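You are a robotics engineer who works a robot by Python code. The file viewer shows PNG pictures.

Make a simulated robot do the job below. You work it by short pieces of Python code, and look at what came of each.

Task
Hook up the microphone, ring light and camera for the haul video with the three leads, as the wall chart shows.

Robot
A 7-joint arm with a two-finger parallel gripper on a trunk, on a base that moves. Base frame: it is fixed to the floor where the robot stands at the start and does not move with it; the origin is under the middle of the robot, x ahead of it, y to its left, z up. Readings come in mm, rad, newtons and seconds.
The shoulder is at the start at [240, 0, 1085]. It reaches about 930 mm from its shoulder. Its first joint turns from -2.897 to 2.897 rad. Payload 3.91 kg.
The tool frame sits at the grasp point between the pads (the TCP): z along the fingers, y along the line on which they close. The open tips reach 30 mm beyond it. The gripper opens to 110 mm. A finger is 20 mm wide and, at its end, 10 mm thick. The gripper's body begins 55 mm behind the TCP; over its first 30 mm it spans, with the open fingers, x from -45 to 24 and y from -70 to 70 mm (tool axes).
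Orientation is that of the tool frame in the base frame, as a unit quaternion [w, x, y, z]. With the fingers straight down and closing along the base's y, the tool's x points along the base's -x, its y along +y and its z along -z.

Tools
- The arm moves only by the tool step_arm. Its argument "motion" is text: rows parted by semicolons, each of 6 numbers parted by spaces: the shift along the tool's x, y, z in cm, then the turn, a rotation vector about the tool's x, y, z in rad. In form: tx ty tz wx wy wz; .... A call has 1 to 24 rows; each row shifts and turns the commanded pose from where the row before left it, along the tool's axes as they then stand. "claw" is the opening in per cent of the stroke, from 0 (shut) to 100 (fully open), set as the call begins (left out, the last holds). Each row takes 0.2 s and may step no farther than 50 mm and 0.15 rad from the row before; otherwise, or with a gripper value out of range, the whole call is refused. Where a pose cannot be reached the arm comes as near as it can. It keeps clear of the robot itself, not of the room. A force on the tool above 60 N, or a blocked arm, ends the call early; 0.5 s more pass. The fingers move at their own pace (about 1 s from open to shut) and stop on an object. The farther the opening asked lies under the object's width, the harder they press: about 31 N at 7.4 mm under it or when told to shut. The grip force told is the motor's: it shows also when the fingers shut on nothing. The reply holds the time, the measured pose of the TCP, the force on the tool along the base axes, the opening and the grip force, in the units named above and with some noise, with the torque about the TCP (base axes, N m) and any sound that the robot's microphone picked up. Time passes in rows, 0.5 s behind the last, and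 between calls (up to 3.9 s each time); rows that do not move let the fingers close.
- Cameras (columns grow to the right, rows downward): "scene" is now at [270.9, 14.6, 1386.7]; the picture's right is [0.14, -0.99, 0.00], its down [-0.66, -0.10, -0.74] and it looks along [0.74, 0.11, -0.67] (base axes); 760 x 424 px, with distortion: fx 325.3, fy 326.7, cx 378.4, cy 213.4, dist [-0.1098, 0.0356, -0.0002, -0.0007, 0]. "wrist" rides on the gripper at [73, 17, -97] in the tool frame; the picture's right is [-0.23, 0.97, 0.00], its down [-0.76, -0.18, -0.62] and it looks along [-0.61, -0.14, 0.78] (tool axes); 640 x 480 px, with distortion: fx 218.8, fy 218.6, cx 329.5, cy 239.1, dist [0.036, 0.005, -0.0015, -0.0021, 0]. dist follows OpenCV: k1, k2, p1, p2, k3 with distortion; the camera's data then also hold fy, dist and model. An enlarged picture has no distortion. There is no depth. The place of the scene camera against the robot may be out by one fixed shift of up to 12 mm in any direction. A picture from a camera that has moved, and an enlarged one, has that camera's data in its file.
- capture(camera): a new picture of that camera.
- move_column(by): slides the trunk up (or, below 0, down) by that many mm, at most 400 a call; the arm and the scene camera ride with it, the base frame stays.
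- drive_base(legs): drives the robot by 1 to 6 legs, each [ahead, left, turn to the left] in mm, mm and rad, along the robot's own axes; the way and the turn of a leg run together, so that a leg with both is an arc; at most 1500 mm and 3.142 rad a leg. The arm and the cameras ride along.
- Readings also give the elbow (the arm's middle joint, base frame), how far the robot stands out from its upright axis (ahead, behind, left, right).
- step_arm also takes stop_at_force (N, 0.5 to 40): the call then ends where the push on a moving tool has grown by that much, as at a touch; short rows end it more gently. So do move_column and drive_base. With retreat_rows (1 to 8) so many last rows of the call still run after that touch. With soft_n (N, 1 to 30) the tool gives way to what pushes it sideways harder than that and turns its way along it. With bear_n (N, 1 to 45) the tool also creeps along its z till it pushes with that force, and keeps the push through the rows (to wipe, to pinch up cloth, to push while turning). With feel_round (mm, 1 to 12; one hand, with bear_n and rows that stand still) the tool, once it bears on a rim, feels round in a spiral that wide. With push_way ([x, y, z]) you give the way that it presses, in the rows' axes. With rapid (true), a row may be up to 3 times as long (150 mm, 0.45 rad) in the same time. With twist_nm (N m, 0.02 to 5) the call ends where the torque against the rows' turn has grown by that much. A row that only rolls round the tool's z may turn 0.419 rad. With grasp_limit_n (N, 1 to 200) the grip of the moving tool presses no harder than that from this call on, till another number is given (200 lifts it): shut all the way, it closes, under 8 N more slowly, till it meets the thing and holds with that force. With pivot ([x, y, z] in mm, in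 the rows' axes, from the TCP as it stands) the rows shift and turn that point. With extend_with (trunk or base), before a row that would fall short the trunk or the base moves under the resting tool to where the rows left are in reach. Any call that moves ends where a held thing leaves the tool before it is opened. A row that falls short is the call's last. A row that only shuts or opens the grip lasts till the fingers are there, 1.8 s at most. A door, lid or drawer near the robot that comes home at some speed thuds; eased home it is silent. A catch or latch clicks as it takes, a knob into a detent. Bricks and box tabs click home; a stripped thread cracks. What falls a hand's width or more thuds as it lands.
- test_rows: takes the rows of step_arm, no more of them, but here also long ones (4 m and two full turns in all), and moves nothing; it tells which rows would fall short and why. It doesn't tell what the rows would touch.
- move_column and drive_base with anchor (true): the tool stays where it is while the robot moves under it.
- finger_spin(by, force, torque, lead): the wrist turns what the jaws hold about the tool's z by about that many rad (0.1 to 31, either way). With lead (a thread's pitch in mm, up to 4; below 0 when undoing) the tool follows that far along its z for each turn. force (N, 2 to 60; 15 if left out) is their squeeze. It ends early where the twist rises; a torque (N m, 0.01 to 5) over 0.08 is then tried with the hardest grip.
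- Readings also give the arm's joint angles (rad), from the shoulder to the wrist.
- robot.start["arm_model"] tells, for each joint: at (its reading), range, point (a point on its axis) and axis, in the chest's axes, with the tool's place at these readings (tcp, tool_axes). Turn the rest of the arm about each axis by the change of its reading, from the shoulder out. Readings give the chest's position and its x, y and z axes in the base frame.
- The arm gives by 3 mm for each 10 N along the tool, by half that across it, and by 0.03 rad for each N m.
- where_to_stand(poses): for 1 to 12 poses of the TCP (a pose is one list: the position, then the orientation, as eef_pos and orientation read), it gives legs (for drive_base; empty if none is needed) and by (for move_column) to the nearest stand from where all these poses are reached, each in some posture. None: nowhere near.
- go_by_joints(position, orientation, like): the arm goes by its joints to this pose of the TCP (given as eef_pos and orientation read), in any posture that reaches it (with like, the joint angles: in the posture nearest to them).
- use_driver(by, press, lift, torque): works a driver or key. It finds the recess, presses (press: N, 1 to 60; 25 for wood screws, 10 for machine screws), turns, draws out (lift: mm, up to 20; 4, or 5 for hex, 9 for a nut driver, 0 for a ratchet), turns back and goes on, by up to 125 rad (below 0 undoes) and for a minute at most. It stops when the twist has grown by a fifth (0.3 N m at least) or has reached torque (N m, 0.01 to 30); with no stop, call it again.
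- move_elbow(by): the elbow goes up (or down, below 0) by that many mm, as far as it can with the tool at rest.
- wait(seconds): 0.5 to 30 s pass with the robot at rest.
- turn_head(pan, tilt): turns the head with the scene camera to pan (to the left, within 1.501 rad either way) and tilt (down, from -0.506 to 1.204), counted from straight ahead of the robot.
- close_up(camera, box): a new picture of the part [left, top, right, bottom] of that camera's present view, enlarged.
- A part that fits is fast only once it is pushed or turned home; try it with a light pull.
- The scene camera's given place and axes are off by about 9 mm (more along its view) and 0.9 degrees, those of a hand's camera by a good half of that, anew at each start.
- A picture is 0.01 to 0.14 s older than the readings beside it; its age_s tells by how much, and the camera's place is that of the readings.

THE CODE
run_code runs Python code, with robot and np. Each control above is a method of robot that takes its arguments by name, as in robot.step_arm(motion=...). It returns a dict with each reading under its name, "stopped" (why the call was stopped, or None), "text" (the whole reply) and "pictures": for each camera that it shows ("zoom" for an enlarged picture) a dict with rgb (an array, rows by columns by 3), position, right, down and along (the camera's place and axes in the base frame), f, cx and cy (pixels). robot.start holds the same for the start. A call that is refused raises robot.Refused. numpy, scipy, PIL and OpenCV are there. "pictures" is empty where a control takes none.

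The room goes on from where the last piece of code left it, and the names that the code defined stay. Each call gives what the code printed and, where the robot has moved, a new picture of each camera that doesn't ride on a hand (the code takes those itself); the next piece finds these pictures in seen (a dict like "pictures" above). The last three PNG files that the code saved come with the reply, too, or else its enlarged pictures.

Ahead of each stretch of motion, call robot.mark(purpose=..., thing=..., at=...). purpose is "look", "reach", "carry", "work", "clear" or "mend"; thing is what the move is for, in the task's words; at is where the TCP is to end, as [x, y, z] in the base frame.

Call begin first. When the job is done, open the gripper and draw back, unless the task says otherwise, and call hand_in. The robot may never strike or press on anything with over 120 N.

Request:
begin()

```text
The code runs in /workdir/runs/start0.
time_s: 0.0
eef_pos: [508.8, 225.7, 1203.7]
orientation: [0.0, 0.0, 1.0, 0.0]
wrist_force: [-0.3, 0.8, 1.1]
wrist_torque: [0.02, 0.02, 0.0]
finger_gap: 109.9
gripper_force: 0.1
joint angles: [0.45, 2.053, -0.969, 1.901, -0.881, 1.901, -1.419]
elbow: [533.2, -107.3, 1270.1]
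trunk travel left (down, up): [-600.0, 82.0]
robot x, y, heading: [0.3, 3.4, -0.002]
stands out: [602.0, 340.0, 340.0, 340.0]
chest position: [139.1, -0.7, 1084.7]
chest axes: [[1.0, 0.0, 0.0], [0.0, 1.0, 0.0], [0.0, 0.0, 1.0]]
head pan, tilt: [0.143, 0.733]
at 0 s; pictures: scene
```

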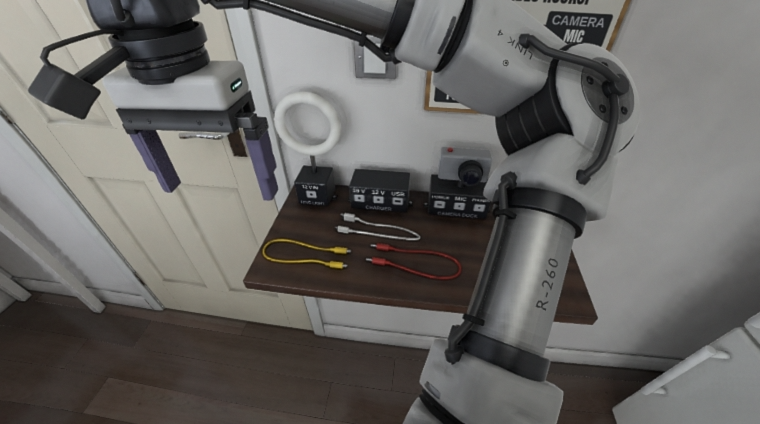

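```python
import json
from PIL import Image
print({k:v for k,v in robot.start.items() if k not in('pictures',)})
def save(p,name):
    Image.fromarray(p['rgb']).save(name)
r=robot.capture(camera='wrist'); save(r['pictures']['wrist'],'w.png')
print({k:v for k,v in r['pictures']['wrist'].items() if k!='rgb'})
r=robot.close_up(camera='scene',box=[240,130,520,300]); print(r['pictures'].keys()); save(r['pictures']['zoom'],'z1.png')
print({k:(v if k!='rgb' else v.shape) for k,v in r['pictures']['zoom'].items()})
r=robot.close_up(camera='scene',box=[410,0,650,130]); save(r['pictures']['zoom'],'z2.png')
```

```text
{'stopped': None, 'text': 'time_s: 0.0\neef_pos: [508.8, 225.7, 1203.7]\norientation: [0.0, 0.0, 1.0, 0.0]\nwrist_force: [-0.3, 0.8, 1.1]\nwrist_torque: [0.02, 0.02, 0.0]\nfinger_gap: 109.9\ngripper_force: 0.1\njoint angles: [0.45, 2.053, -0.969, 1.901, -0.881, 1.901, -1.419]\nelbow: [533.2, -107.3, 1270.1]\ntrunk travel left (down, up): [-600.0, 82.0]\nrobot x, y, heading: [0.3, 3.4, -0.002]\nstands out: [602.0, 340.0, 340.0, 340.0]\nchest position: [139.1, -0.7, 1084.7]\nchest axes: [[1.0, 0.0, 0.0], [0.0, 1.0, 0.0], [0.0, 0.0, 1.0]]\nhead pan, tilt: [0.143, 0.733]', 'time_s': 0.0, 'eef_pos': [508.8, 225.7, 1203.7], 'orientation': [0.0, 0.0, 1.0, 0.0], 'wrist_force': [-0.3, 0.8, 1.1], 'wrist_torque': [0.02, 0.02, 0.0], 'finger_gap': 109.9, 'gripper_force': 0.1, 'joint angles': [0.45, 2.053, -0.969, 1.901, -0.881, 1.901, -1.419], 'elbow': [533.2, -107.3, 1270.1], 'trunk travel left (down, up)': [-600.0, 82.0], 'robot x, y, heading': [0.3, 3.4, -0.002], 'stands out': [602.0, 340.0, 340.0, 340.0], 'chest position': [139.1, -0.7, 1084.7], 'chest axes': [[1.0, 0.0, 0.0], [0.0, 1.0, 0.0], [0.0, 0.0, 1.0]], 'head pan, tilt': [0.143, 0.733], 'arm_model': {'at': [0.44977, 2.05338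, -0.96813, 1.90031, -0.88157, 1.90119, -1.4186], 'range': [[-2.86234, 2.86234], [-1.15192, 2.16421], [-2.56563, 2.56563], [0.03491, 2.56563], [-2.86234, 2.86234], [-2.00713, 2.00713], [-3.00197, 3.00197]], 'point': [[100.0, 0.0, 100.0], [100.0, 0.0, 0.0], [186.2, -41.6, 50.1], [391.5, -108.4, 184.8], [402.9, -3.8, 243.4], [367.8, 225.0, 323.0], [367.8, 225.1, 253.0]], 'axis': [[0.0, 0.0, -1.0], [-0.4347, -0.9006, 0.0], [0.7977, -0.3851, 0.464], [-0.5907, -0.3443, 0.7297], [-0.1435, 0.9348, 0.3249], [-0.9884, -0.1516, -0.0003], [0.0002, 0.0006, -1.0]], 'slides': [False, False, False, False, False, False, False], 'tcp': [367.9, 225.2, 118.0], 'tool_axes': [[-1.0, 0.0, -0.0002], [0.0, 1.0, 0.0006], [0.0002, 0.0006, -1.0]]}}
{'position': array([ 435.4,  242. , 1300.9]), 'right': array([ 2.277e-01,  9.737e-01, -7.000e-04]), 'down': array([ 0.7614, -0.1776,  0.6235]), 'along': array([ 0.6069, -0.1425, -0.7818]), 'f': 218.8, 'cx': 329.5, 'cy': 239.1, 'fy': 218.6, 'dist': array([ 0.036 ,  0.005 , -0.0015, -0.0021,  0.    ]), 'model': 'radial', 'age_s': 0.035}
dict_keys(['zoom'])
{'position': array([ 270.9,   14.6, 1386.7]), 'right': array([ 0.1424, -0.9898,  0.    ]), 'down': array([-0.6628, -0.0954, -0.7427]), 'along': array([ 0.7352,  0.1058, -0.6696]), 'f': 787.3, 'cx': 375.3, 'cy': 206.6, 'age_s': 0.02, 'rgb': (422, 760, 3)}
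at 0 s; pictures: w.png, z1.png, z2.png
```

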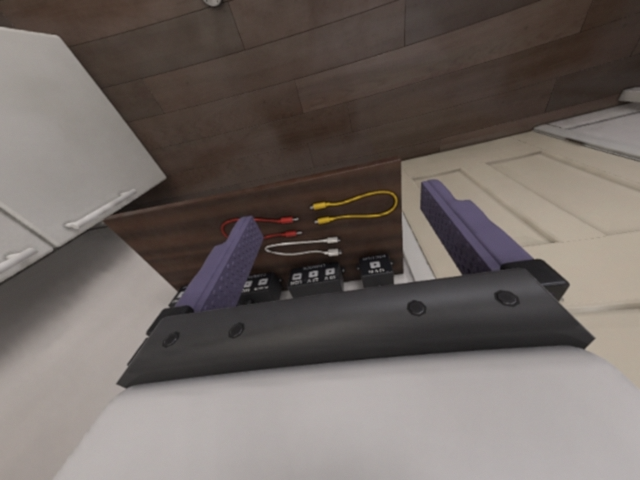

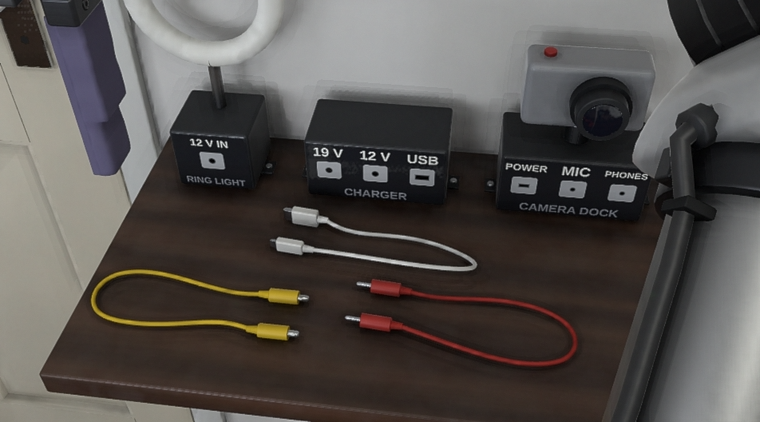

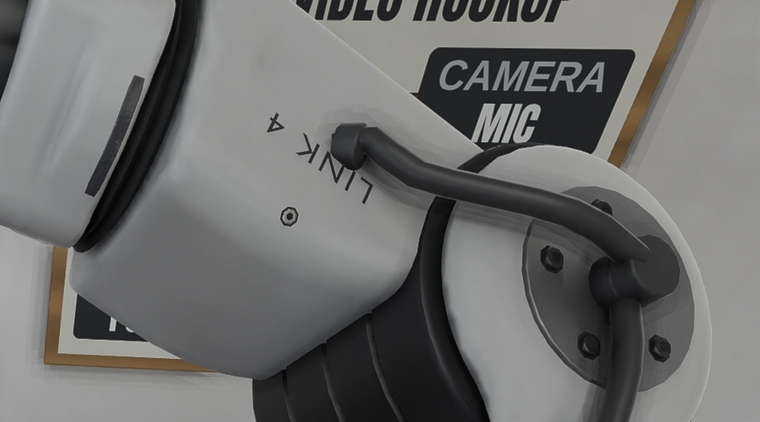

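```python
import cv2
from scipy.spatial.transform import Rotation as Rot
np.set_printoptions(precision=3,suppress=True,linewidth=160)
def Kof(p): return np.array([[p['f'],0,p['cx']],[0,p.get('fy',p['f']),p['cy']],[0,0,1.]])
def Rof(p):
    R=np.array([p['right'],p['down'],p['along']],float)
    u,s,vt=np.linalg.svd(R); return u@vt
def ray(p,uv):
    d=np.array(p.get('dist',np.zeros(5)),float)
    n=cv2.undistortPointsIter(np.array([[uv]],float),Kof(p),d,None,None,(3,100,1e-9))[0,0]
    v=Rof(p).T@np.array([n[0],n[1],1.]); return np.array(p['position'],float),v/np.linalg.norm(v)
def proj(p,X):
    X=np.atleast_2d(np.array(X,float)); c=(X-p['position'])@Rof(p).T
    return cv2.projectPoints(c,np.zeros(3),np.zeros(3),Kof(p),np.array(p.get('dist',np.zeros(5)),float))[0][:,0]
def onz(p,uv,z):
    o,v=ray(p,uv); return o+v*(z-o[2])/v[2]
def onplane(p,uv,P0,n):
    o,v=ray(p,uv); n=np.array(n,float); return o+v*((np.array(P0)-o)@n)/(v@n)
def tri(obs):
    A=np.zeros((3,3));b=np.zeros(3);rs=[ray(p,uv) for p,uv in obs]
    for o,v in rs:
        M=np.eye(3)-np.outer(v,v);A+=M;b+=M@o
    X=np.linalg.solve(A,b)
    return X,[round(float(np.linalg.norm(np.cross(X-o,v))),1) for o,v in rs]
def zoom(cam,box,name=None):
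    p=robot.close_up(camera=cam,box=box)['pictures']['zoom']
    if name: save(p,name)
    return p
S0=robot.capture(camera='scene')['pictures']['scene']
W0=robot.capture(camera='wrist')['pictures']['wrist']
Zs0=zoom('scene',[240,170,500,300],'z1.png')
Zw0=zoom('wrist',[230,150,420,300],'z2.png')
for s,w in [((244,283),(400,160)),((597,319),(104,219))]:
    print(tri([(S0,s),(W0,w)]))
```

```text
(array([625.415, 350.782, 831.122]), [0.1, 0.1])
(array([ 609.383, -339.224,  860.805]), [7.6, 7.6])
at 0 s; pictures: z1.png, z2.png
```

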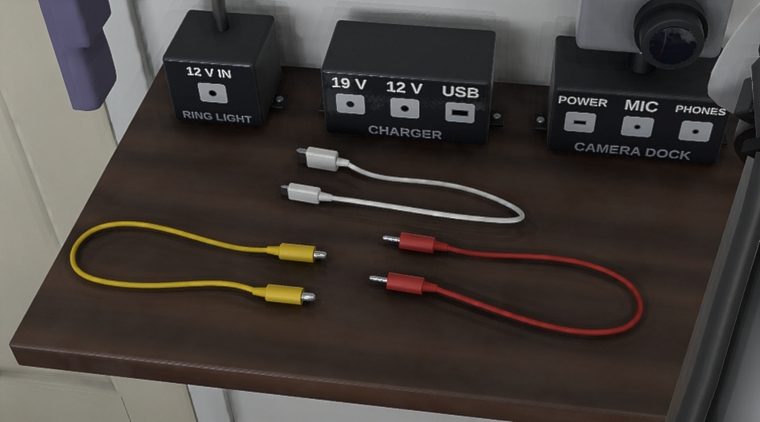

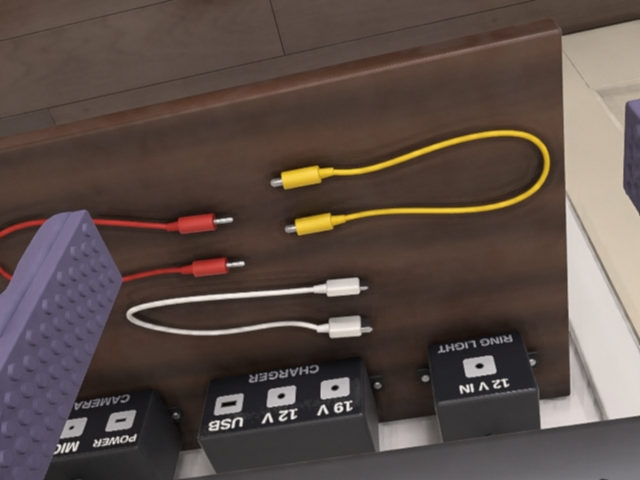

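```python
pts={'ring':((212,92),(480,365)),'19':((350,104),(335,388)),'12':((404,108),(281,396)),'usb':((460,113),(229,404)),'pow':((580,122),(121,421)),
'Yfar':((296,252),(314,223)),'Ynear':((284,294),(301,178)),'Rfar':((417,242),(210,267)),'Rnear':((405,283),(196,223)),'Wfar':((321,158),(345,327)),'Wnear':((304,193),(343,287)),'corner':((10,344),(560,27))}
for k,(a,b) in pts.items(): print(k,tri([(Zs0,a),(Zw0,b)]))
zoom('scene',[285,175,345,215],'z1.png');zoom('scene',[345,175,415,215],'z2.png');zoom('scene',[320,205,400,275],'z3.png')
```

```text
ring (array([860.637, 265.28 , 892.679]), [0.8, 0.8])
19 (array([856.306, 144.754, 896.792]), [0.6, 0.6])
12 (array([853.372,  99.062, 899.581]), [0.1, 0.1])
usb (array([854.417,  52.928, 898.519]), [0.2, 0.2])
pow (array([852.307, -43.867, 901.278]), [1.1, 1.1])
Yfar (array([715.739, 161.189, 864.255]), [1.1, 1.1])
Ynear (array([677.597, 161.199, 861.999]), [0.9, 0.9])
Rfar (array([735.936,  72.858, 866.601]), [1.5, 1.5])
Rnear (array([695.041,  76.276, 866.739]), [1.8, 1.8])
Wfar (array([816.114, 162.585, 869.53 ]), [0.3, 0.3])
Wnear (array([779.553, 169.14 , 863.596]), [0.1, 0.1])
corner (array([618.951, 347.822, 844.317]), [2.1, 2.1])
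at 0 s; pictures: z1.png, z2.png, z3.png
```

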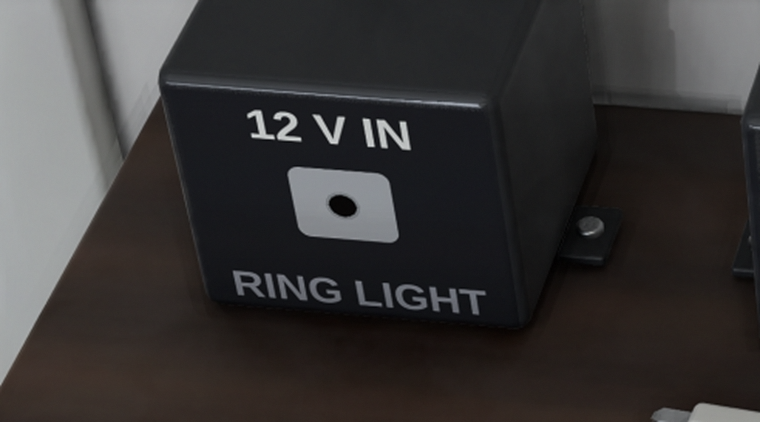

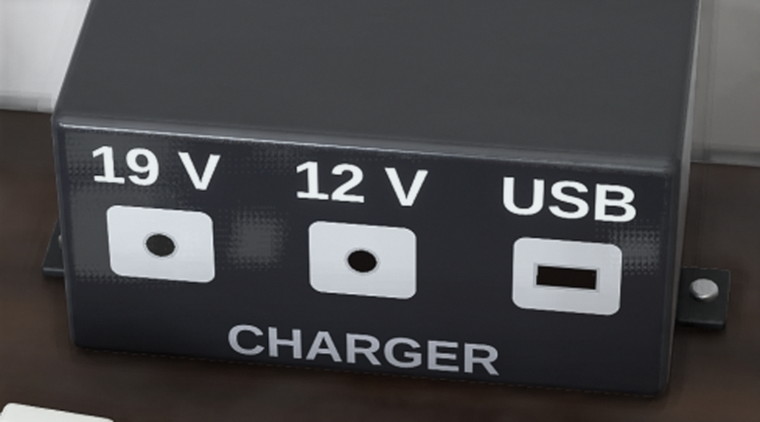

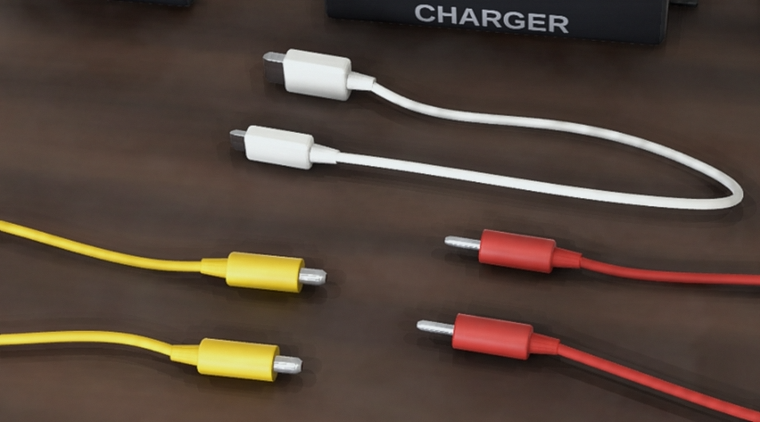

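```python
AM=robot.start['arm_model']
q0=np.array(AM['at']);PT=np.array(AM['point']);AX=np.array(AM['axis']);AX/=np.linalg.norm(AX,axis=1)[:,None];RG=np.array(AM['range'])
def fk(q,chest=np.array([139.1,-0.7,1084.7])):
    R=np.eye(3);t=np.zeros(3);P=[];A=[]
    for i in range(7):
        P.append(R@PT[i]+t+chest);A.append(R@AX[i])
        Ri=Rot.from_rotvec(AX[i]*(q[i]-q0[i])).as_matrix()
        t=t+R@(PT[i]-Ri@PT[i]);R=R@Ri
    return R@np.array(AM['tcp'])+t+chest,R@np.array(AM['tool_axes']).T,np.array(P),np.array(A)
def ik(p,R,q,n=60):
    q=np.array(q,float)
    for _ in range(n):
        pp,RR,P,A=fk(q)
        e=np.r_[(p-pp)/300,Rot.from_matrix(R@RR.T).as_rotvec()]
        if np.linalg.norm(e)>0.1:e*=0.1/np.linalg.norm(e)
        J=np.vstack([np.cross(A,pp-P).T/300,A.T])
        q=np.clip(q+J.T@np.linalg.solve(J@J.T+1e-4*np.eye(6),e),RG[:,0],RG[:,1])
    pp,RR,P,A=fk(q)
    return q,np.linalg.norm(pp-p),P
R0=np.diag([-1.,1,-1])
def Rtool(yaw,tilt):
    # yaw: heading of the plug (deg, to the left); tilt: fingers lean forward (deg)
    return Rot.from_euler('z',yaw,degrees=True).as_matrix()@Rot.from_euler('y',-tilt,degrees=True).as_matrix()@R0
print(Rtool(0,25))
def draw(q,img,col):
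    pp,RR,P,A=fk(q)
    for a,b,r in [(P[1],P[3],60),(P[3],P[5],55),(P[5],pp-55*RR[:,2],55)]:
        for s in np.linspace(0,1,8):
            X=a+(b-a)*s;d=(X-S0['position'])@S0['along']
            if d>80:
                uv=proj(S0,X)[0]; cv2.circle(img,(int(uv[0]),int(uv[1])),int(325*r/d),col,1)
ims=[]
for p,yaw,tilt in [([640,170,1050],0,25),([660,120,1000],30,25),([700,50,980],90,25),([620,220,1000],0,25)]:
    q,e,P=ik(np.array(p,float),Rtool(yaw,tilt),q0);print(p,yaw,q,round(e,1),P[3],P[5])
    im=S0['rgb'].copy();draw(q,im,(0,255,0));ims.append(im)
Image.fromarray(np.vstack([np.hstack(ims[:2]),np.hstack(ims[2:])])).save('z1.png')
zoom('scene',[100,110,310,215],'z2.png');zoom('scene',[410,135,520,225],'z3.png')
```

```text
[[-0.906  0.     0.423]
 [ 0.     1.     0.   ]
 [-0.423  0.    -0.906]]
[640, 170, 1050] 0 [ 0.672  1.846 -1.255  2.204 -1.6    1.652 -1.585] 0.0 [ 528.77  -188.389 1193.045] [ 553.301  169.921 1235.764]
[660, 120, 1000] 30 [ 0.873  1.505 -1.23   2.268 -1.732  1.586 -2.309] 0.0 [ 495.875 -255.254 1072.726] [ 584.918   76.575 1185.747]
[700, 50, 980] 90 [ 0.849  1.143 -0.991  1.925 -1.55   1.878 -3.002] 0.0 [ 483.098 -233.109  953.077] [ 699.932  -36.746 1165.769]
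[620, 220, 1000] 0 [ 0.523  1.879 -1.417  2.226 -1.666  1.569 -1.411] 0.0 [ 552.367 -141.015 1198.939] [ 533.31   219.923 1185.768]
at 0 s; pictures: z1.png, z2.png, z3.png
```

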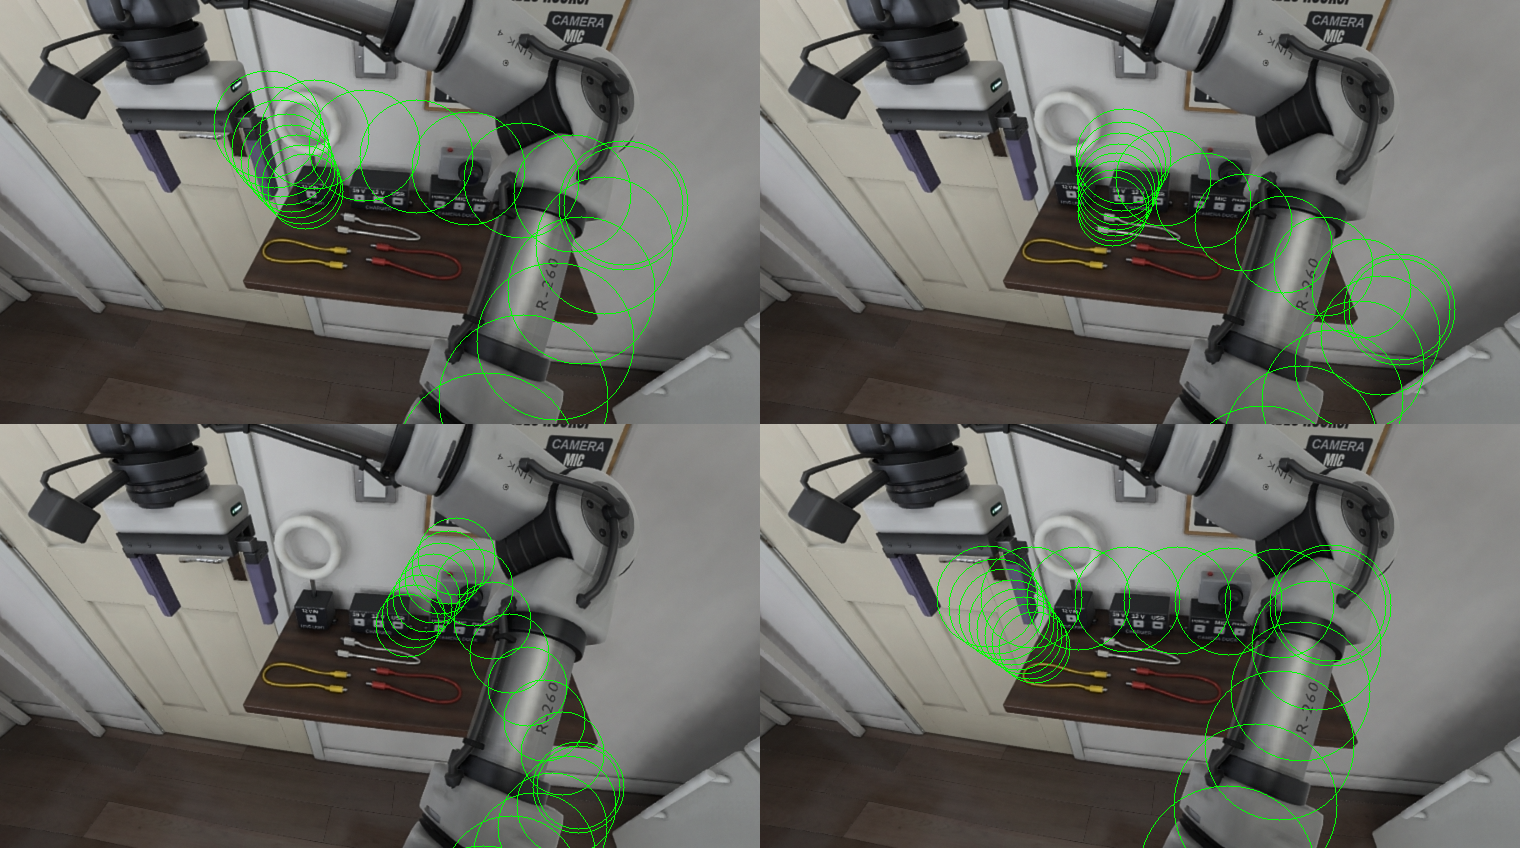

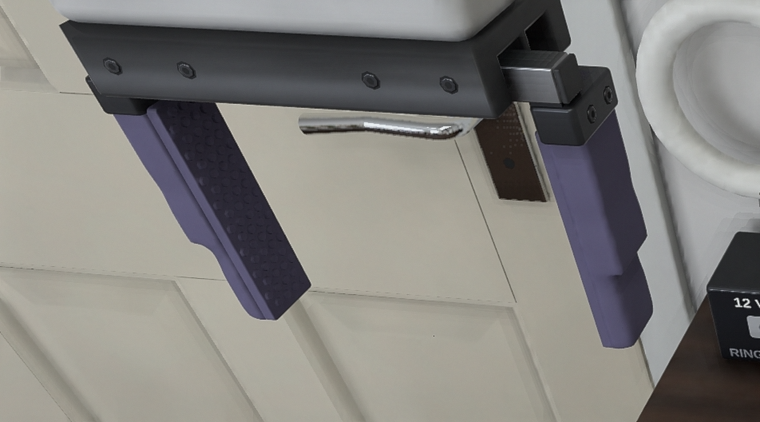

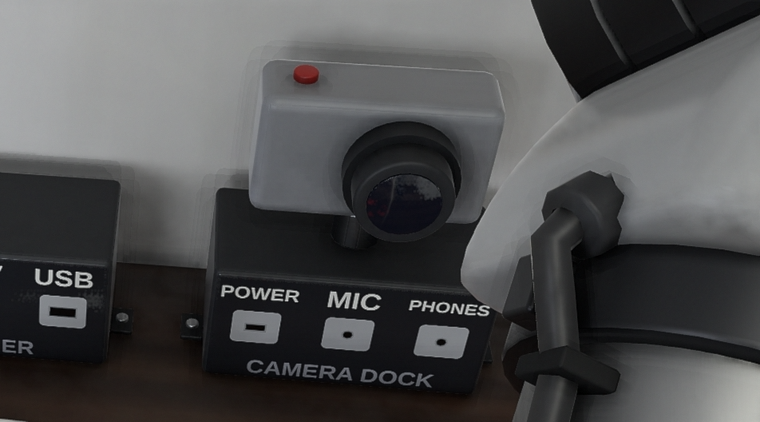

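```python
def Rq(o): return Rot.from_quat([o[1],o[2],o[3],o[0]]).as_matrix()
def qR(R):
    x=Rot.from_matrix(R).as_quat(); return [float(x[3]),float(x[0]),float(x[1]),float(x[2])]
ST={'r':robot.start}
def pose(r=None):
    r=r or ST['r']; return np.array(r['eef_pos'],float),Rq(r['orientation'])
def brief(r):
    p,R=pose(r); f=-R[:,0]
    print('t',r['time_s'],'p',p,'yaw %.1f tilt %.1f roll %.1f'%(np.degrees(np.arctan2(f[1],f[0])),np.degrees(np.arcsin(f[2])),np.degrees(np.arcsin(R[2,1]))),'F',r['wrist_force'],'T',r['wrist_torque'],'gap',r['finger_gap'],r['gripper_force'],'stop',r['stopped'])
    known=('time_s','eef_pos','orientation','wrist_force','wrist_torque','finger_gap','gripper_force','trunk travel','robot x','stands out','chest axes','head pan')
    print('   ',' | '.join(l for l in r['text'].split('\n') if not l.startswith(known)))
def rows_of(poses,p,R):
    out=[]
    for p1,R1 in poses:
        out.append(np.r_[R.T@(p1-p)/10,Rot.from_matrix(R.T@R1).as_rotvec()]);p,R=p1,R1
    return out
def txt(rows): return '; '.join(' '.join('%.4f'%v for v in r) for r in rows)
from scipy.interpolate import PchipInterpolator
def path(wps,p,R,step=35,ang=0.12,ease=True):
    P=[p]+[np.array(w[0],float) for w in wps];Rs=[R]+[w[1] for w in wps]
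    V=[Rot.from_matrix(r@R.T).as_rotvec() for r in Rs]
    s=[0]
    for i in range(1,len(P)): s.append(s[-1]+max(np.linalg.norm(P[i]-P[i-1])/step,Rot.from_matrix(Rs[i]@Rs[i-1].T).magnitude()/ang,1e-3))
    f=PchipInterpolator(s,np.hstack([P,V]))
    for n in range(max(1,int(np.ceil(s[-1]))),200):
        w=np.ones(n)
        if ease and n>=4: w[0]=w[-1]=0.4;w[1]=w[-2]=0.8
        u=np.cumsum(w)/w.sum()*s[-1]
        ps=[(x[:3],Rot.from_rotvec(x[3:]).as_matrix()@R) for x in f(u)]
        rows=rows_of(ps,p,R);a=np.array(rows)
        if np.linalg.norm(a[:,:3],axis=1).max()*10<=min(49,step*1.25) and np.linalg.norm(a[:,3:],axis=1).max()<=min(0.148,ang*1.25): return rows
def arm(rows,**kw):
    r=robot.step_arm(motion=txt(rows),**kw);ST['r']=r;brief(r);return r
def go(wps,step=35,ang=0.12,test=False,**kw):
    p,R=pose();rows=path(wps,p,R,step,ang)
    if test: print(len(rows),robot.test_rows(motion=txt(rows[:24]))['text']);return
    assert len(rows)<=24,len(rows)
    return arm(rows,**kw)
SH={}
def shot(name,boxes=()):
    r=robot.capture(camera='wrist');p=r['pictures']['wrist'];p['tcp']=pose(r) if 'eef_pos' in r else pose();SH[name]=p;save(p,'w.png');return p
robot.mark(purpose='reach',thing='leads on the table',at=[660,110,1000])
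r=go([([660,110,1000],Rtool(15,25))],claw=28)
print(r['pictures'].keys())
shot('h0');zoom('scene',[410,0,650,130],'z1.png')
```

```text
t 2.2 p [658.1 108.4 998.8] yaw 14.9 tilt 24.8 roll 0.2 F [0.1, 0.2, 0.3] T [0.01, 0.02, 0.01] gap 31.0 0.1 stop None
    joint angles: [0.908, 1.662, -1.307, 2.299, -1.721, 1.52, -1.998] | elbow: [487.4, -260.3, 1130.6] | joints allow a turn about the tool's z of: [5.061, -0.873] | chest position: [139.3, -1.4, 1086.7]
dict_keys([])
at 2 s; pictures: scene, w.png, z1.png
```

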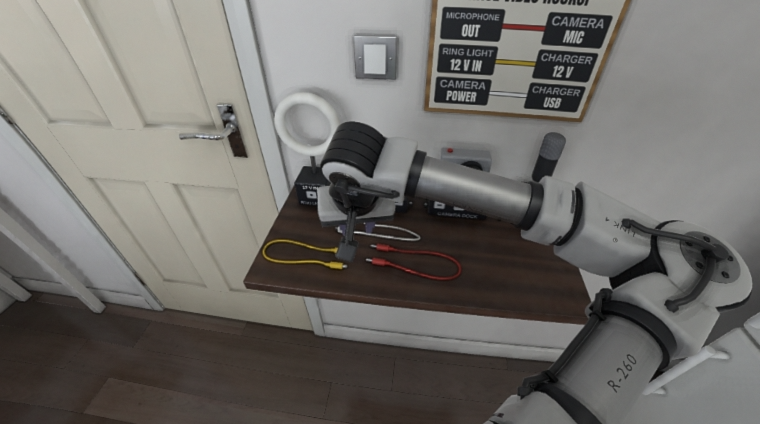

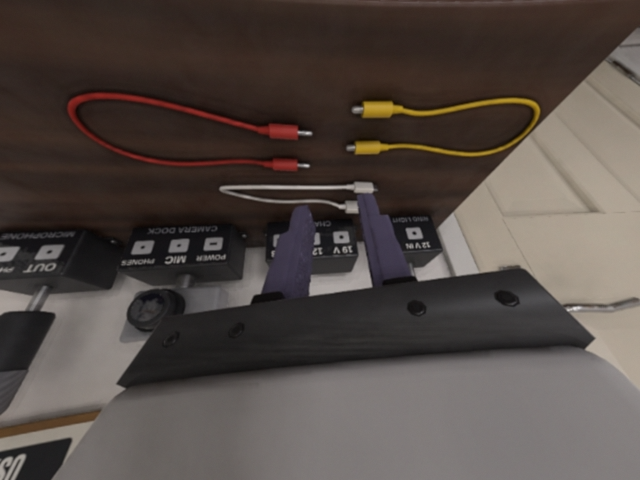

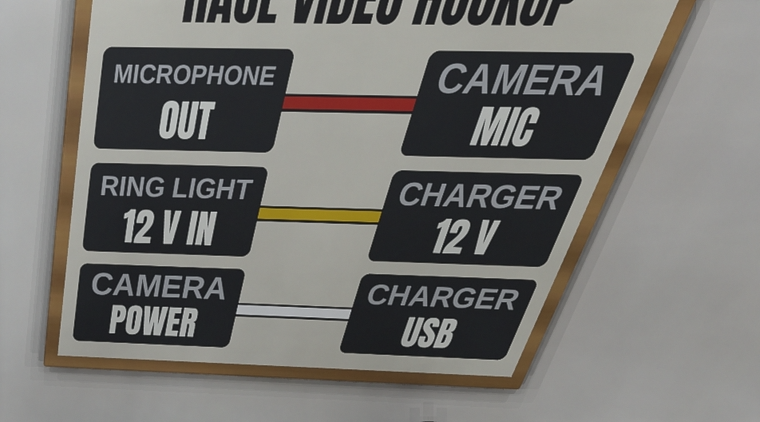

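```python
Za=zoom('wrist',[0,215,240,345],'z1.png');Zb=zoom('wrist',[250,95,400,215],'z2.png');Zc=zoom('wrist',[270,170,450,300],'z3.png')
p,R=pose();w=SH['h0'];print(R.T@(w['position']-p),Rof(w)@R)
p,R=pose(robot.start);w=W0;print(R.T@(w['position']-p),Rof(w)@R)
r=robot.capture(camera='wrist');print(r.keys(),r['text'],r['pictures']['wrist']['position'],SH['h0']['position'])
```

```text
[ 73.382  17.503 -98.817] [[-0.229  0.974  0.001]
 [-0.762 -0.178 -0.623]
 [-0.606 -0.143  0.783]]
[ 73.4  16.3 -97.2] [[-0.228  0.974  0.001]
 [-0.761 -0.178 -0.623]
 [-0.607 -0.143  0.782]]
dict_keys(['stopped', 'text', 'taken', 'pictures']) taken [ 549.2   97.1 1057.7] [ 549.2   97.1 1057.7]
at 2 s; pictures: z1.png, z2.png, z3.png
```

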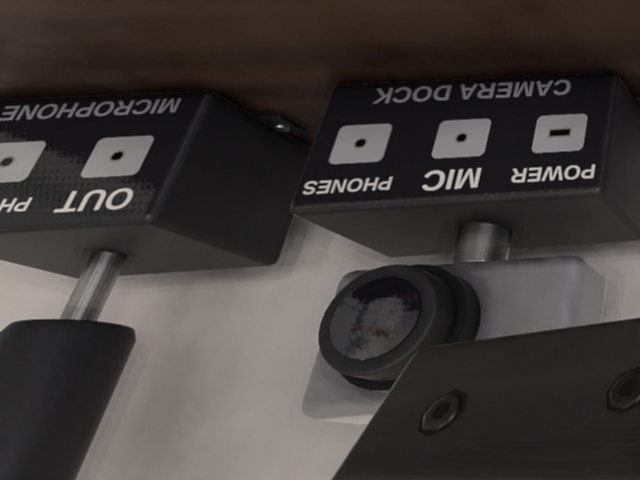

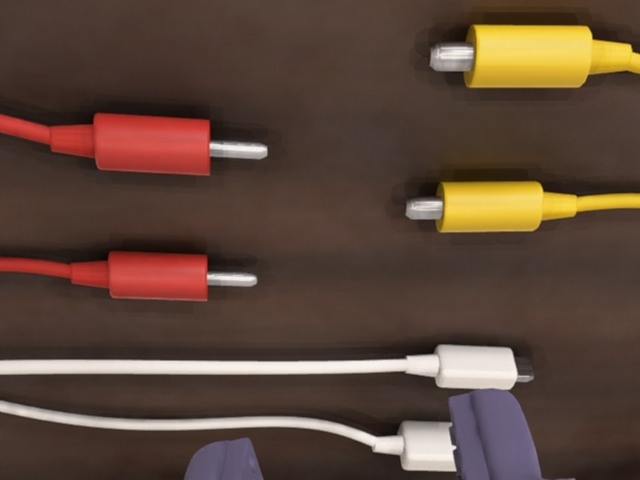

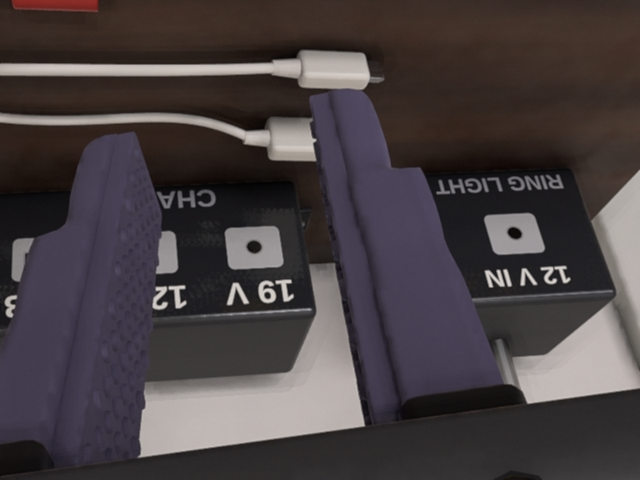

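```python
from scipy import ndimage as ndi
from scipy.optimize import least_squares
def hole(p,uv,rad=14):
    g=p['rgb'].astype(float).mean(2);H,Wd=g.shape
    u,v=int(round(uv[0])),int(round(uv[1]));x0,y0=max(u-5*rad,0),max(v-5*rad,0)
    s=g[y0:v+5*rad,x0:u+5*rad]
    loc=g[max(v-rad,0):v+rad,max(u-rad,0):u+rad];hi=np.percentile(loc,90);lo=loc.min()
    m=s>(hi+lo)/2;hl=ndi.binary_fill_holes(m)&~m
    L,n=ndi.label(hl)
    if n==0:return None
    cs=np.array(ndi.center_of_mass(hl,L,range(1,n+1)))[:,::-1]+[x0,y0]
    d=np.linalg.norm(cs-uv,axis=1);k=d.argmin()
    if d[k]>rad*1.5:return None
    mk=ndi.binary_dilation(L==k+1,iterations=2);hi=np.median(s[ndi.binary_dilation(mk,iterations=1)&~mk]);lo=np.percentile(s[L==k+1],30)
    w=np.clip((hi-s)/(hi-lo),0,1)*mk
    c=np.array(ndi.center_of_mass(w))[::-1]+[x0,y0];return c
OBS=[]   # (cam, view, name, direction in the reported camera frame)
VIEW={'S0':S0,'W0':W0,'h0':SH['h0']}
def add(view,name,p,uv,w=1.):
    if uv is None: print('miss',view,name);return
    o,v=ray(p,uv);OBS[:]=[x for x in OBS if not(x[0]==view and x[1]==name)];OBS.append((view,name,Rof(VIEW[view])@v,w))
for k in ['ring','19','12','usb','pow']:
    add('S0',k,Zs0,hole(Zs0,pts[k][0],10));add('W0',k,Zw0,hole(Zw0,pts[k][1],10))
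add('S0','mic',Zs0,hole(Zs0,(637,127),10));add('S0','ph',Zs0,hole(Zs0,(695,131),10));add('W0','mic',Zw0,hole(Zw0,(71,428),8))
for k,uv in dict(out=(117,156),ph=(360,143),mic=(461,138),pow=(560,133),mph=(8,161)).items(): add('h0',k,Za,hole(Za,uv,12))
for k,uv in {'19':(254,246),'ring':(515,233)}.items(): add('h0',k,Zc,hole(Zc,uv,12))
# plug body centres
def blob(p,col,uv,op):
    a=p['rgb'].astype(int);r_,g_,b_=a[...,0],a[...,1],a[...,2]
    m={'r':(r_>g_*1.9)&(r_>85),'y':(r_>b_*1.8)&(g_>85)&(g_>b_*1.6),'w':(b_>115)&(r_>115)}[col]
    m=ndi.binary_fill_holes(m);k=cv2.getStructuringElement(cv2.MORPH_ELLIPSE,(op,op))
    m=cv2.morphologyEx(m.astype(np.uint8),cv2.MORPH_OPEN,k);L,n=ndi.label(m);l=L[int(uv[1]),int(uv[0])]
    return np.array(ndi.center_of_mass(L==l))[::-1] if l else None
for k,uv in dict(Rnear=(152,143),Rfar=(158,276),Ynear=(528,56),Yfar=(490,206)).items():
    c=k[0].lower();add('h0',k,Zb,blob(Zb,c,uv,37),.5);add('S0',k,Zs0,blob(Zs0,c,pts[k][0],13),.5);add('W0',k,Zw0,blob(Zw0,c,pts[k][1],13),.5)
CAL={'w':np.zeros(6),'s':np.zeros(6)};X3={};DV={}
def camtrue(view,cal=None,dv=None):
    p=VIEW[view];c=(cal or CAL)['s' if view[0]=='S' else 'w'];d=(dv or DV).get(view,np.zeros(6));c=c+d;R=Rof(p)
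    return np.array(p['position'])+R.T@c[:3],Rot.from_rotvec(c[3:]/1000).as_matrix()@R
EXTRA=[]
def BA(verbose=True):
    names=sorted({o[1] for o in OBS if sum(x[1]==o[1] for x in OBS)>=2});views=sorted({o[0] for o in OBS})
    for n in names:
        if n not in X3:
            A=np.zeros((3,3));b=np.zeros(3)
            for vw,nm,d,w in OBS:
                if nm==n:
                    o,R=camtrue(vw);v=R.T@d;M=np.eye(3)-np.outer(v,v);A+=M;b+=M@o
            X3[n]=np.linalg.solve(A,b)
    ob=[o for o in OBS if o[1] in names];nv=len(views)
    def un(x): return {'w':x[:6],'s':x[6:12]},{v:x[12+6*i:18+6*i] for i,v in enumerate(views)},{n:x[12+6*nv+3*i:15+6*nv+3*i] for i,n in enumerate(names)}
    def res(x):
        cal,dv,X=un(x);C={v:camtrue(v,cal,dv) for v in views};r=[]
        for vw,nm,d,w in ob:
            o,R=C[vw];v=R@(X[nm]-o);r.append(np.cross(v/np.linalg.norm(v),d)*w/0.0007)
        r+=[cal['w']/[3,3,3,6,6,6],cal['s']/[8,8,8,10,10,10]]+[dv[v]/[.25,.25,.25,.7,.7,.7] for v in views]
        for f in EXTRA:r.append(np.atleast_1d(f(cal,X)))
        return np.concatenate(r)
    x0=np.concatenate([CAL['w'],CAL['s']]+[DV.get(v,np.zeros(6)) for v in views]+[X3[n] for n in names])
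    s=least_squares(res,x0,loss='soft_l1',f_scale=2);cal,dv,X=un(s.x);CAL.update(cal);DV.update(dv);X3.update(X)
    sd=np.sqrt(np.diag(np.linalg.inv(s.jac.T@s.jac)));sc,_,sX=un(sd)
    e=np.linalg.norm(s.fun[:3*len(ob)].reshape(-1,3),axis=1)
    print('wrist',CAL['w'],'+-',sc['w']);print('scene',CAL['s'],'rms',np.sqrt((e**2).mean()),[(o[0],o[1],round(x,1)) for o,x in zip(ob,e) if x>2.5])
    if verbose:
        for n in names:print(n,X3[n],sX[n])
BA()
```

```text
miss h0 mph
wrist [-0.685  0.063  2.49  -6.579 -0.169  4.759] +- [2.731 2.791 2.593 3.667 2.933 4.964]
scene [ -0.809   3.832  -3.836   0.395   2.433 -17.29 ] rms 0.2181058106393588 []
12 [848.548 100.297 898.105] [2.928 2.905 3.15 ]
19 [848.511 145.909 898.508] [2.494 2.823 2.878]
Rfar [727.156  74.589 870.349] [3.315 2.942 3.639]
Rnear [687.765  78.016 870.409] [3.22  2.932 3.774]
Yfar [707.706 163.806 869.719] [2.853 2.947 3.306]
Ynear [668.067 164.358 869.968] [2.842 2.978 3.316]
mic [848.019 -88.102 897.23 ] [3.279 3.427 3.046]
ph [ 848.025 -133.81   896.933] [3.52  3.684 3.182]
pow [848.201 -42.431 897.434] [3.153 3.236 2.977]
ring [848.807 263.746 899.119] [2.213 2.784 3.014]
usb [848.423  54.602 897.889] [3.042 2.988 3.144]
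at 2 s; pictures: none, as the robot has not moved
```

```python
p,R=pose(robot.start)
RC=Rof(W0)@R   # rows: camera axes in tool frame
TC=np.array([73.3,16.8,-97.2])
def tool_of(w):
    R=Rof(w).T@RC; return np.array(w['position'])-R@TC,R
def fix(p,base=None):
    # picture with the calibrated camera pose; base = the full picture of the same moment
    base=base or p;c=CAL['w'];Rb=Rof(base);D=Rb.T@Rot.from_rotvec(c[3:]/1000).as_matrix().T@Rb
    q=dict(p);q['position']=np.array(base['position'])+Rb.T@c[:3]
    Rn=Rof(p)@D.T;q['right'],q['down'],q['along']=Rn;return q
def overlay(p,Xs,name,sc=1,crop=None):
    im=cv2.resize(p['rgb'],None,fx=sc,fy=sc,interpolation=cv2.INTER_CUBIC)
    for uv in proj(p,Xs): cv2.drawMarker(im,tuple(int(round(x)) for x in (uv+.5)*sc-.5),(0,255,0),cv2.MARKER_CROSS,7,1)
    if crop: im=im[crop[1]*sc:crop[3]*sc,crop[0]*sc:crop[2]*sc]
    Image.fromarray(im).save(name)
def fing(w,gap):
    p,R=tool_of(w);return np.array([p+R@[x,s*gap/2,z] for x in(-10,10) for s in(-1,1) for z in (30,20,10,0,-10)])
overlay(W0,fing(W0,109.9),'z1.png',4,(180,160,520,310))
Zf=zoom('wrist',[280,180,400,270]);overlay(Zf,fing(SH['h0'],31),'z2.png',2)
w=SH['h0']
print('out',onplane(fix(Za,w),hole(Za,(117,156)),[848,0,0],[1,0,0]),onz(fix(Za,w),hole(Za,(117,156)),896.5))
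print('lens',tri([(fix(Za,w),(371,318)),(S0,(469.5,174))]))
print('dock top edge',onplane(fix(Za,w),(450,200),[848,0,0],[1,0,0]),'bottom',onplane(fix(Za,w),(470,79),[848,0,0],[1,0,0]))
for uv in [(95,141),(210,148),(267,151),(52,138),(152,115),(152,173),(108,274),(207,277),(257,279)]:print(uv,onz(fix(Zb,w),uv,870.3))
```

```text
out [ 848.    -239.341  896.182] [ 847.411 -238.674  896.5  ]
lens (array([ 849.905, -100.735,  986.952]), [8.1, 8.1])
dock top edge [848.    -86.219 929.619] bottom [848.    -90.548 864.007]
(95, 141) [686.913  66.351 870.3  ]
(210, 148) [689.128  92.126 870.3  ]
(267, 151) [690.138 105.314 870.3  ]
(52, 138) [686.013  57.008 870.3  ]
(152, 115) [680.698  79.925 870.3  ]
(152, 173) [695.528  78.027 870.3  ]
(108, 274) [726.129  62.58  870.3  ]
(207, 277) [728.128  88.52  870.3  ]
(257, 279) [729.338 101.964 870.3  ]
at 2 s; pictures: z1.png, z2.png
```

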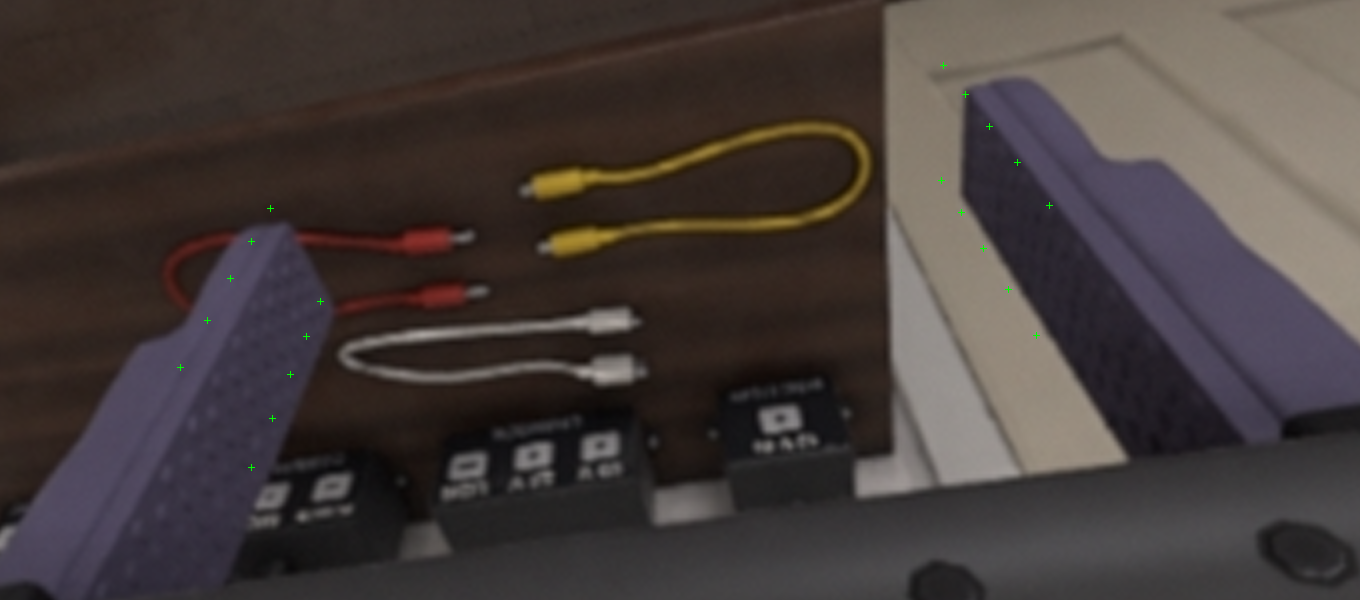

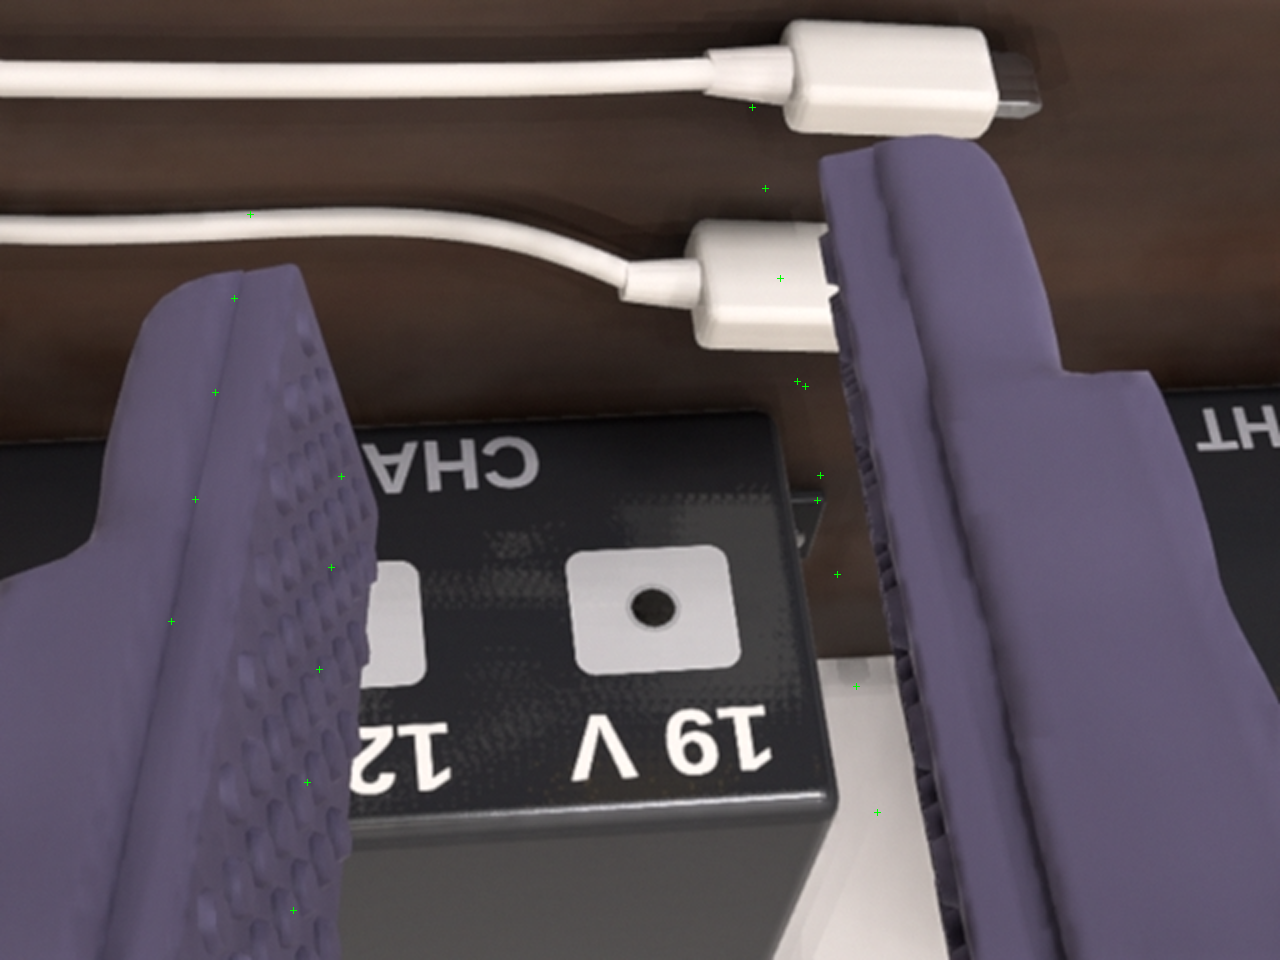

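```python
def cdir(p,uv,base): return Rof(base)@ray(p,uv)[1]
FC=[]
for uv,X in [((289,222),(9.6,-55,30)),((335,309),(-9.6,-55,30)),((966,91),(9.6,55,30)),((962,197),(-9.6,55,30))]:
    FC.append((cdir(W0,(np.array(uv)+.5)/4-.5+[180,160],W0),np.array(X),.5))
for uv,X in [((298,264),(9.6,-15.45,30)),((378,513),(-9.6,-15.45,30)),((820,159),(9.6,15.45,30))]:
    FC.append((cdir(Zf,(np.array(uv)+.5)/2-.5,SH['h0']),np.array(X),.4))
def fres(cal,X):
    c=cal['w'];o=TC+RC.T@c[:3];R=Rot.from_rotvec(c[3:]/1000).as_matrix()@RC
    return np.concatenate([np.cross(R@(P-o),d)/s for d,P,s in FC])
EXTRA[:]=[fres]
BA();print(fres(CAL,X3))
w=SH['h0']
print('out',onplane(fix(Za,w),hole(Za,(117,156)),X3['mic'],[1,0,0]))
print('bottom',onplane(fix(Za,w),(470,79),X3['mic'],[1,0,0]))
for tgt in ([690,76,895],[730,72,895]):
    go([(np.array(tgt)+[0,-10,60],Rtool(80,22)),(tgt,Rtool(85,22))],test=True)
```

```text
wrist [-2.748 -1.715  0.783 -7.117  1.053 10.433] +- [0.465 0.433 0.641 2.448 2.452 3.584]
scene [ -0.017   5.136  -6.855   1.659   0.315 -12.174] rms 0.23579048326667945 []
12 [847.511  97.878 896.418] [2.084 0.812 1.656]
19 [847.422 143.676 896.537] [1.538 0.714 0.988]
Rfar [725.319  71.713 869.096] [2.266 0.694 2.367]
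Rnear [685.625  75.105 869.429] [2.003 0.651 2.579]
Yfar [705.654 161.094 867.968] [1.561 0.851 1.701]
Ynear [665.823 161.523 868.379] [1.305 0.858 1.699]
mic [847.392 -91.316 896.542] [2.108 1.365 1.428]
ph [ 847.354 -137.163  896.564] [2.339 1.731 1.626]
pow [847.493 -45.46  896.49 ] [2.045 1.115 1.311]
ring [847.627 262.083 896.403] [1.264 0.891 1.093]
usb [847.48   51.995 896.455] [2.151 0.89  1.669]
[ 0.432  0.432  0.199  0.968  0.249  0.293 -0.728 -0.186  0.255  0.165 -0.12  -0.084 -0.631 -0.761 -0.181 -0.189 -1.037 -0.064  0.092  1.813  0.354]
out [ 847.392 -243.108  896.454]
bottom [847.392 -94.097 863.168]
14 would fall short: row 7, 8, 9, 10, 11, 12, 13, 14 (row 7: joint 7 at its end (1 is at the shoulder); short by 4.0 mm and 0.07 rad; another posture of the arm reaches the last pose; with extend_with the robot looks for a place from which the rows are in reach)
14 would fall short: row 7, 8, 9, 10, 11, 12, 13, 14 (row 7: joint 7 at its end (1 is at the shoulder); short by 8.0 mm and 0.105 rad; another posture of the arm reaches the last pose; with extend_with the robot looks for a place from which the rows are in reach)
at 2 s; pictures: scene
```

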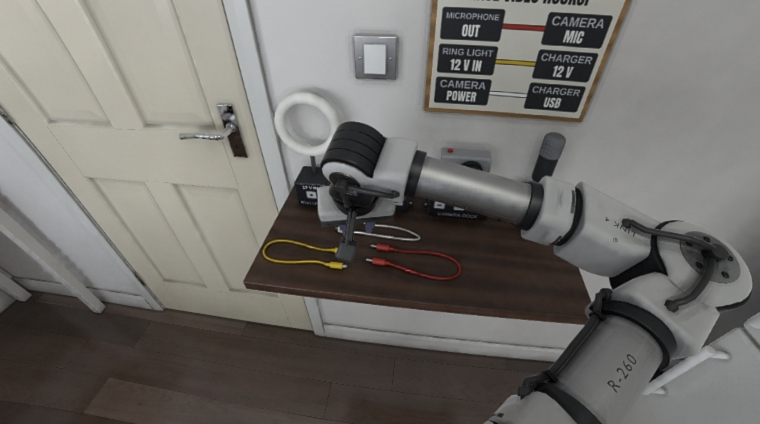

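```python
def selfmotion(p,R,q,sgn,n=400):
    q,e,P=ik(p,R,q,200);out=[]
    if e>1:return out
    prev=None
    for i in range(n):
        pp,RR,P,A=fk(q);J=np.vstack([np.cross(A,pp-P).T/300,A.T]);nv=np.linalg.svd(J)[2][-1]
        if prev is None: nv*=sgn*np.sign(nv[2])
        elif nv@prev<0:nv=-nv
        prev=nv;q2=q+0.03*nv
        if (q2<RG[:,0]).any() or (q2>RG[:,1]).any():break
        q,e,P=ik(p,R,q2,3);out.append((q.copy(),P[3]))
    return out
qn=np.array(ST['r']['joint angles'])
for nm,p,yaw in [('red',[687,68,893],85),('white',[810,150,893],85),('mic',[820,-91,920],0),('out',[820,-243,920],0),('ring',[820,262,920],0),('yel',[700,168,893],-90)]:
    print(nm)
    seed=np.array([0.3,2.0,-0.8,1.6,-0.8,1.6,-1.5 if yaw>-50 else 0])
    o=selfmotion(np.array(p,float),Rtool(yaw,22),seed,-1)[::-1]+selfmotion(np.array(p,float),Rtool(yaw,22),seed,1)
    for i in np.linspace(0,len(o)-1,6).astype(int) if o else []:print('  ',o[i][0],o[i][1].round())
```

```text
red
   [ 1.007  1.297 -1.399  2.025 -1.564  1.503 -3.002] [ 455. -277.  993.]
   [ 1.007  1.297 -1.399  2.025 -1.564  1.503 -3.002] [ 455. -277.  993.]
   [ 1.007  1.297 -1.399  2.025 -1.564  1.503 -3.002] [ 455. -277.  993.]
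   [ 1.007  1.297 -1.399  2.025 -1.564  1.503 -3.002] [ 455. -277.  993.]
   [ 1.007  1.297 -1.399  2.025 -1.564  1.503 -3.002] [ 455. -277.  993.]
   [ 1.007  1.297 -1.399  2.025 -1.564  1.503 -3.002] [ 455. -277.  993.]
white
   [ 0.614  1.378 -1.37   1.527 -1.558  1.442 -3.002] [ 549. -177. 1023.]
   [ 0.614  1.378 -1.37   1.527 -1.558  1.442 -3.002] [ 549. -177. 1023.]
   [ 0.614  1.378 -1.37   1.527 -1.558  1.442 -3.002] [ 549. -177. 1023.]
   [ 0.614  1.378 -1.37   1.527 -1.558  1.442 -3.002] [ 549. -177. 1023.]
   [ 0.614  1.378 -1.37   1.527 -1.558  1.442 -3.002] [ 549. -177. 1023.]
   [ 0.614  1.378 -1.37   1.527 -1.558  1.442 -3.002] [ 549. -177. 1023.]
mic
   [ 0.927  2.157 -2.061  1.762 -1.288  0.744 -2.43 ] [ 450. -229. 1270.]
   [ 1.031  1.903 -1.79   1.762 -1.547  1.011 -2.377] [ 445. -277. 1195.]
   [ 1.059  1.594 -1.526  1.762 -1.793  1.32  -2.41 ] [ 446. -297. 1095.]
   [ 1.004  1.289 -1.26   1.762 -2.04   1.611 -2.515] [ 455. -277.  995.]
   [ 0.866  1.032 -0.967  1.762 -2.304  1.848 -2.679] [ 468. -225.  917.]
   [ 0.656  0.855 -0.639  1.761 -2.578  2.006 -2.878] [ 482. -161.  870.]
out
   [ 1.054  2.159 -2.205  1.567 -0.953  0.678 -2.965] [ 418. -257. 1267.]
   [ 1.162  1.99  -1.958  1.567 -1.24   0.85  -2.838] [ 402. -294. 1219.]
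   [ 1.223  1.773 -1.712  1.567 -1.499  1.07  -2.783] [ 393. -321. 1152.]
   [ 1.226  1.519 -1.454  1.567 -1.751  1.324 -2.798] [ 394. -327. 1070.]
   [ 1.163  1.274 -1.188  1.567 -1.997  1.565 -2.874] [ 407. -307.  992.]
   [ 1.035  1.07  -0.9    1.567 -2.246  1.766 -2.998] [ 430. -267.  931.]
ring
   [ 0.091  2.162 -2.245  1.527 -1.265  0.893 -1.878] [ 552.   -2. 1267.]
   [ 0.229  1.942 -1.916  1.527 -1.554  1.141 -1.831] [ 578.  -46. 1204.]
   [ 0.284  1.642 -1.581  1.527 -1.865  1.443 -1.874] [ 594.  -67. 1110.]
   [ 0.246  1.368 -1.287  1.527 -2.156  1.693 -1.992] [ 591.  -54. 1022.]
   [ 0.124  1.125 -0.964  1.527 -2.481  1.891 -2.179] [574. -13. 948.]
   [-0.068  0.957 -0.617  1.527 -2.813  2.004 -2.403] [548.  41. 901.]
yel
   [ 0.184  2.154 -2.177  1.724 -1.121  1.341 -0.344] [ 551.  -29. 1266.]
   [ 0.253  2.054 -2.043  1.724 -1.228  1.448 -0.298] [ 563.  -52. 1238.]
   [ 0.306  1.943 -1.916  1.724 -1.335  1.565 -0.264] [ 573.  -71. 1204.]
   [ 0.347  1.806 -1.782  1.724 -1.455  1.704 -0.239] [ 582.  -88. 1161.]
   [ 0.369  1.664 -1.655  1.724 -1.578  1.848 -0.231] [ 586.  -97. 1115.]
   [ 0.372  1.52  -1.531  1.724 -1.705  1.992 -0.242] [ 587.  -98. 1068.]
at 2 s; pictures: none, as the robot has not moved
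```

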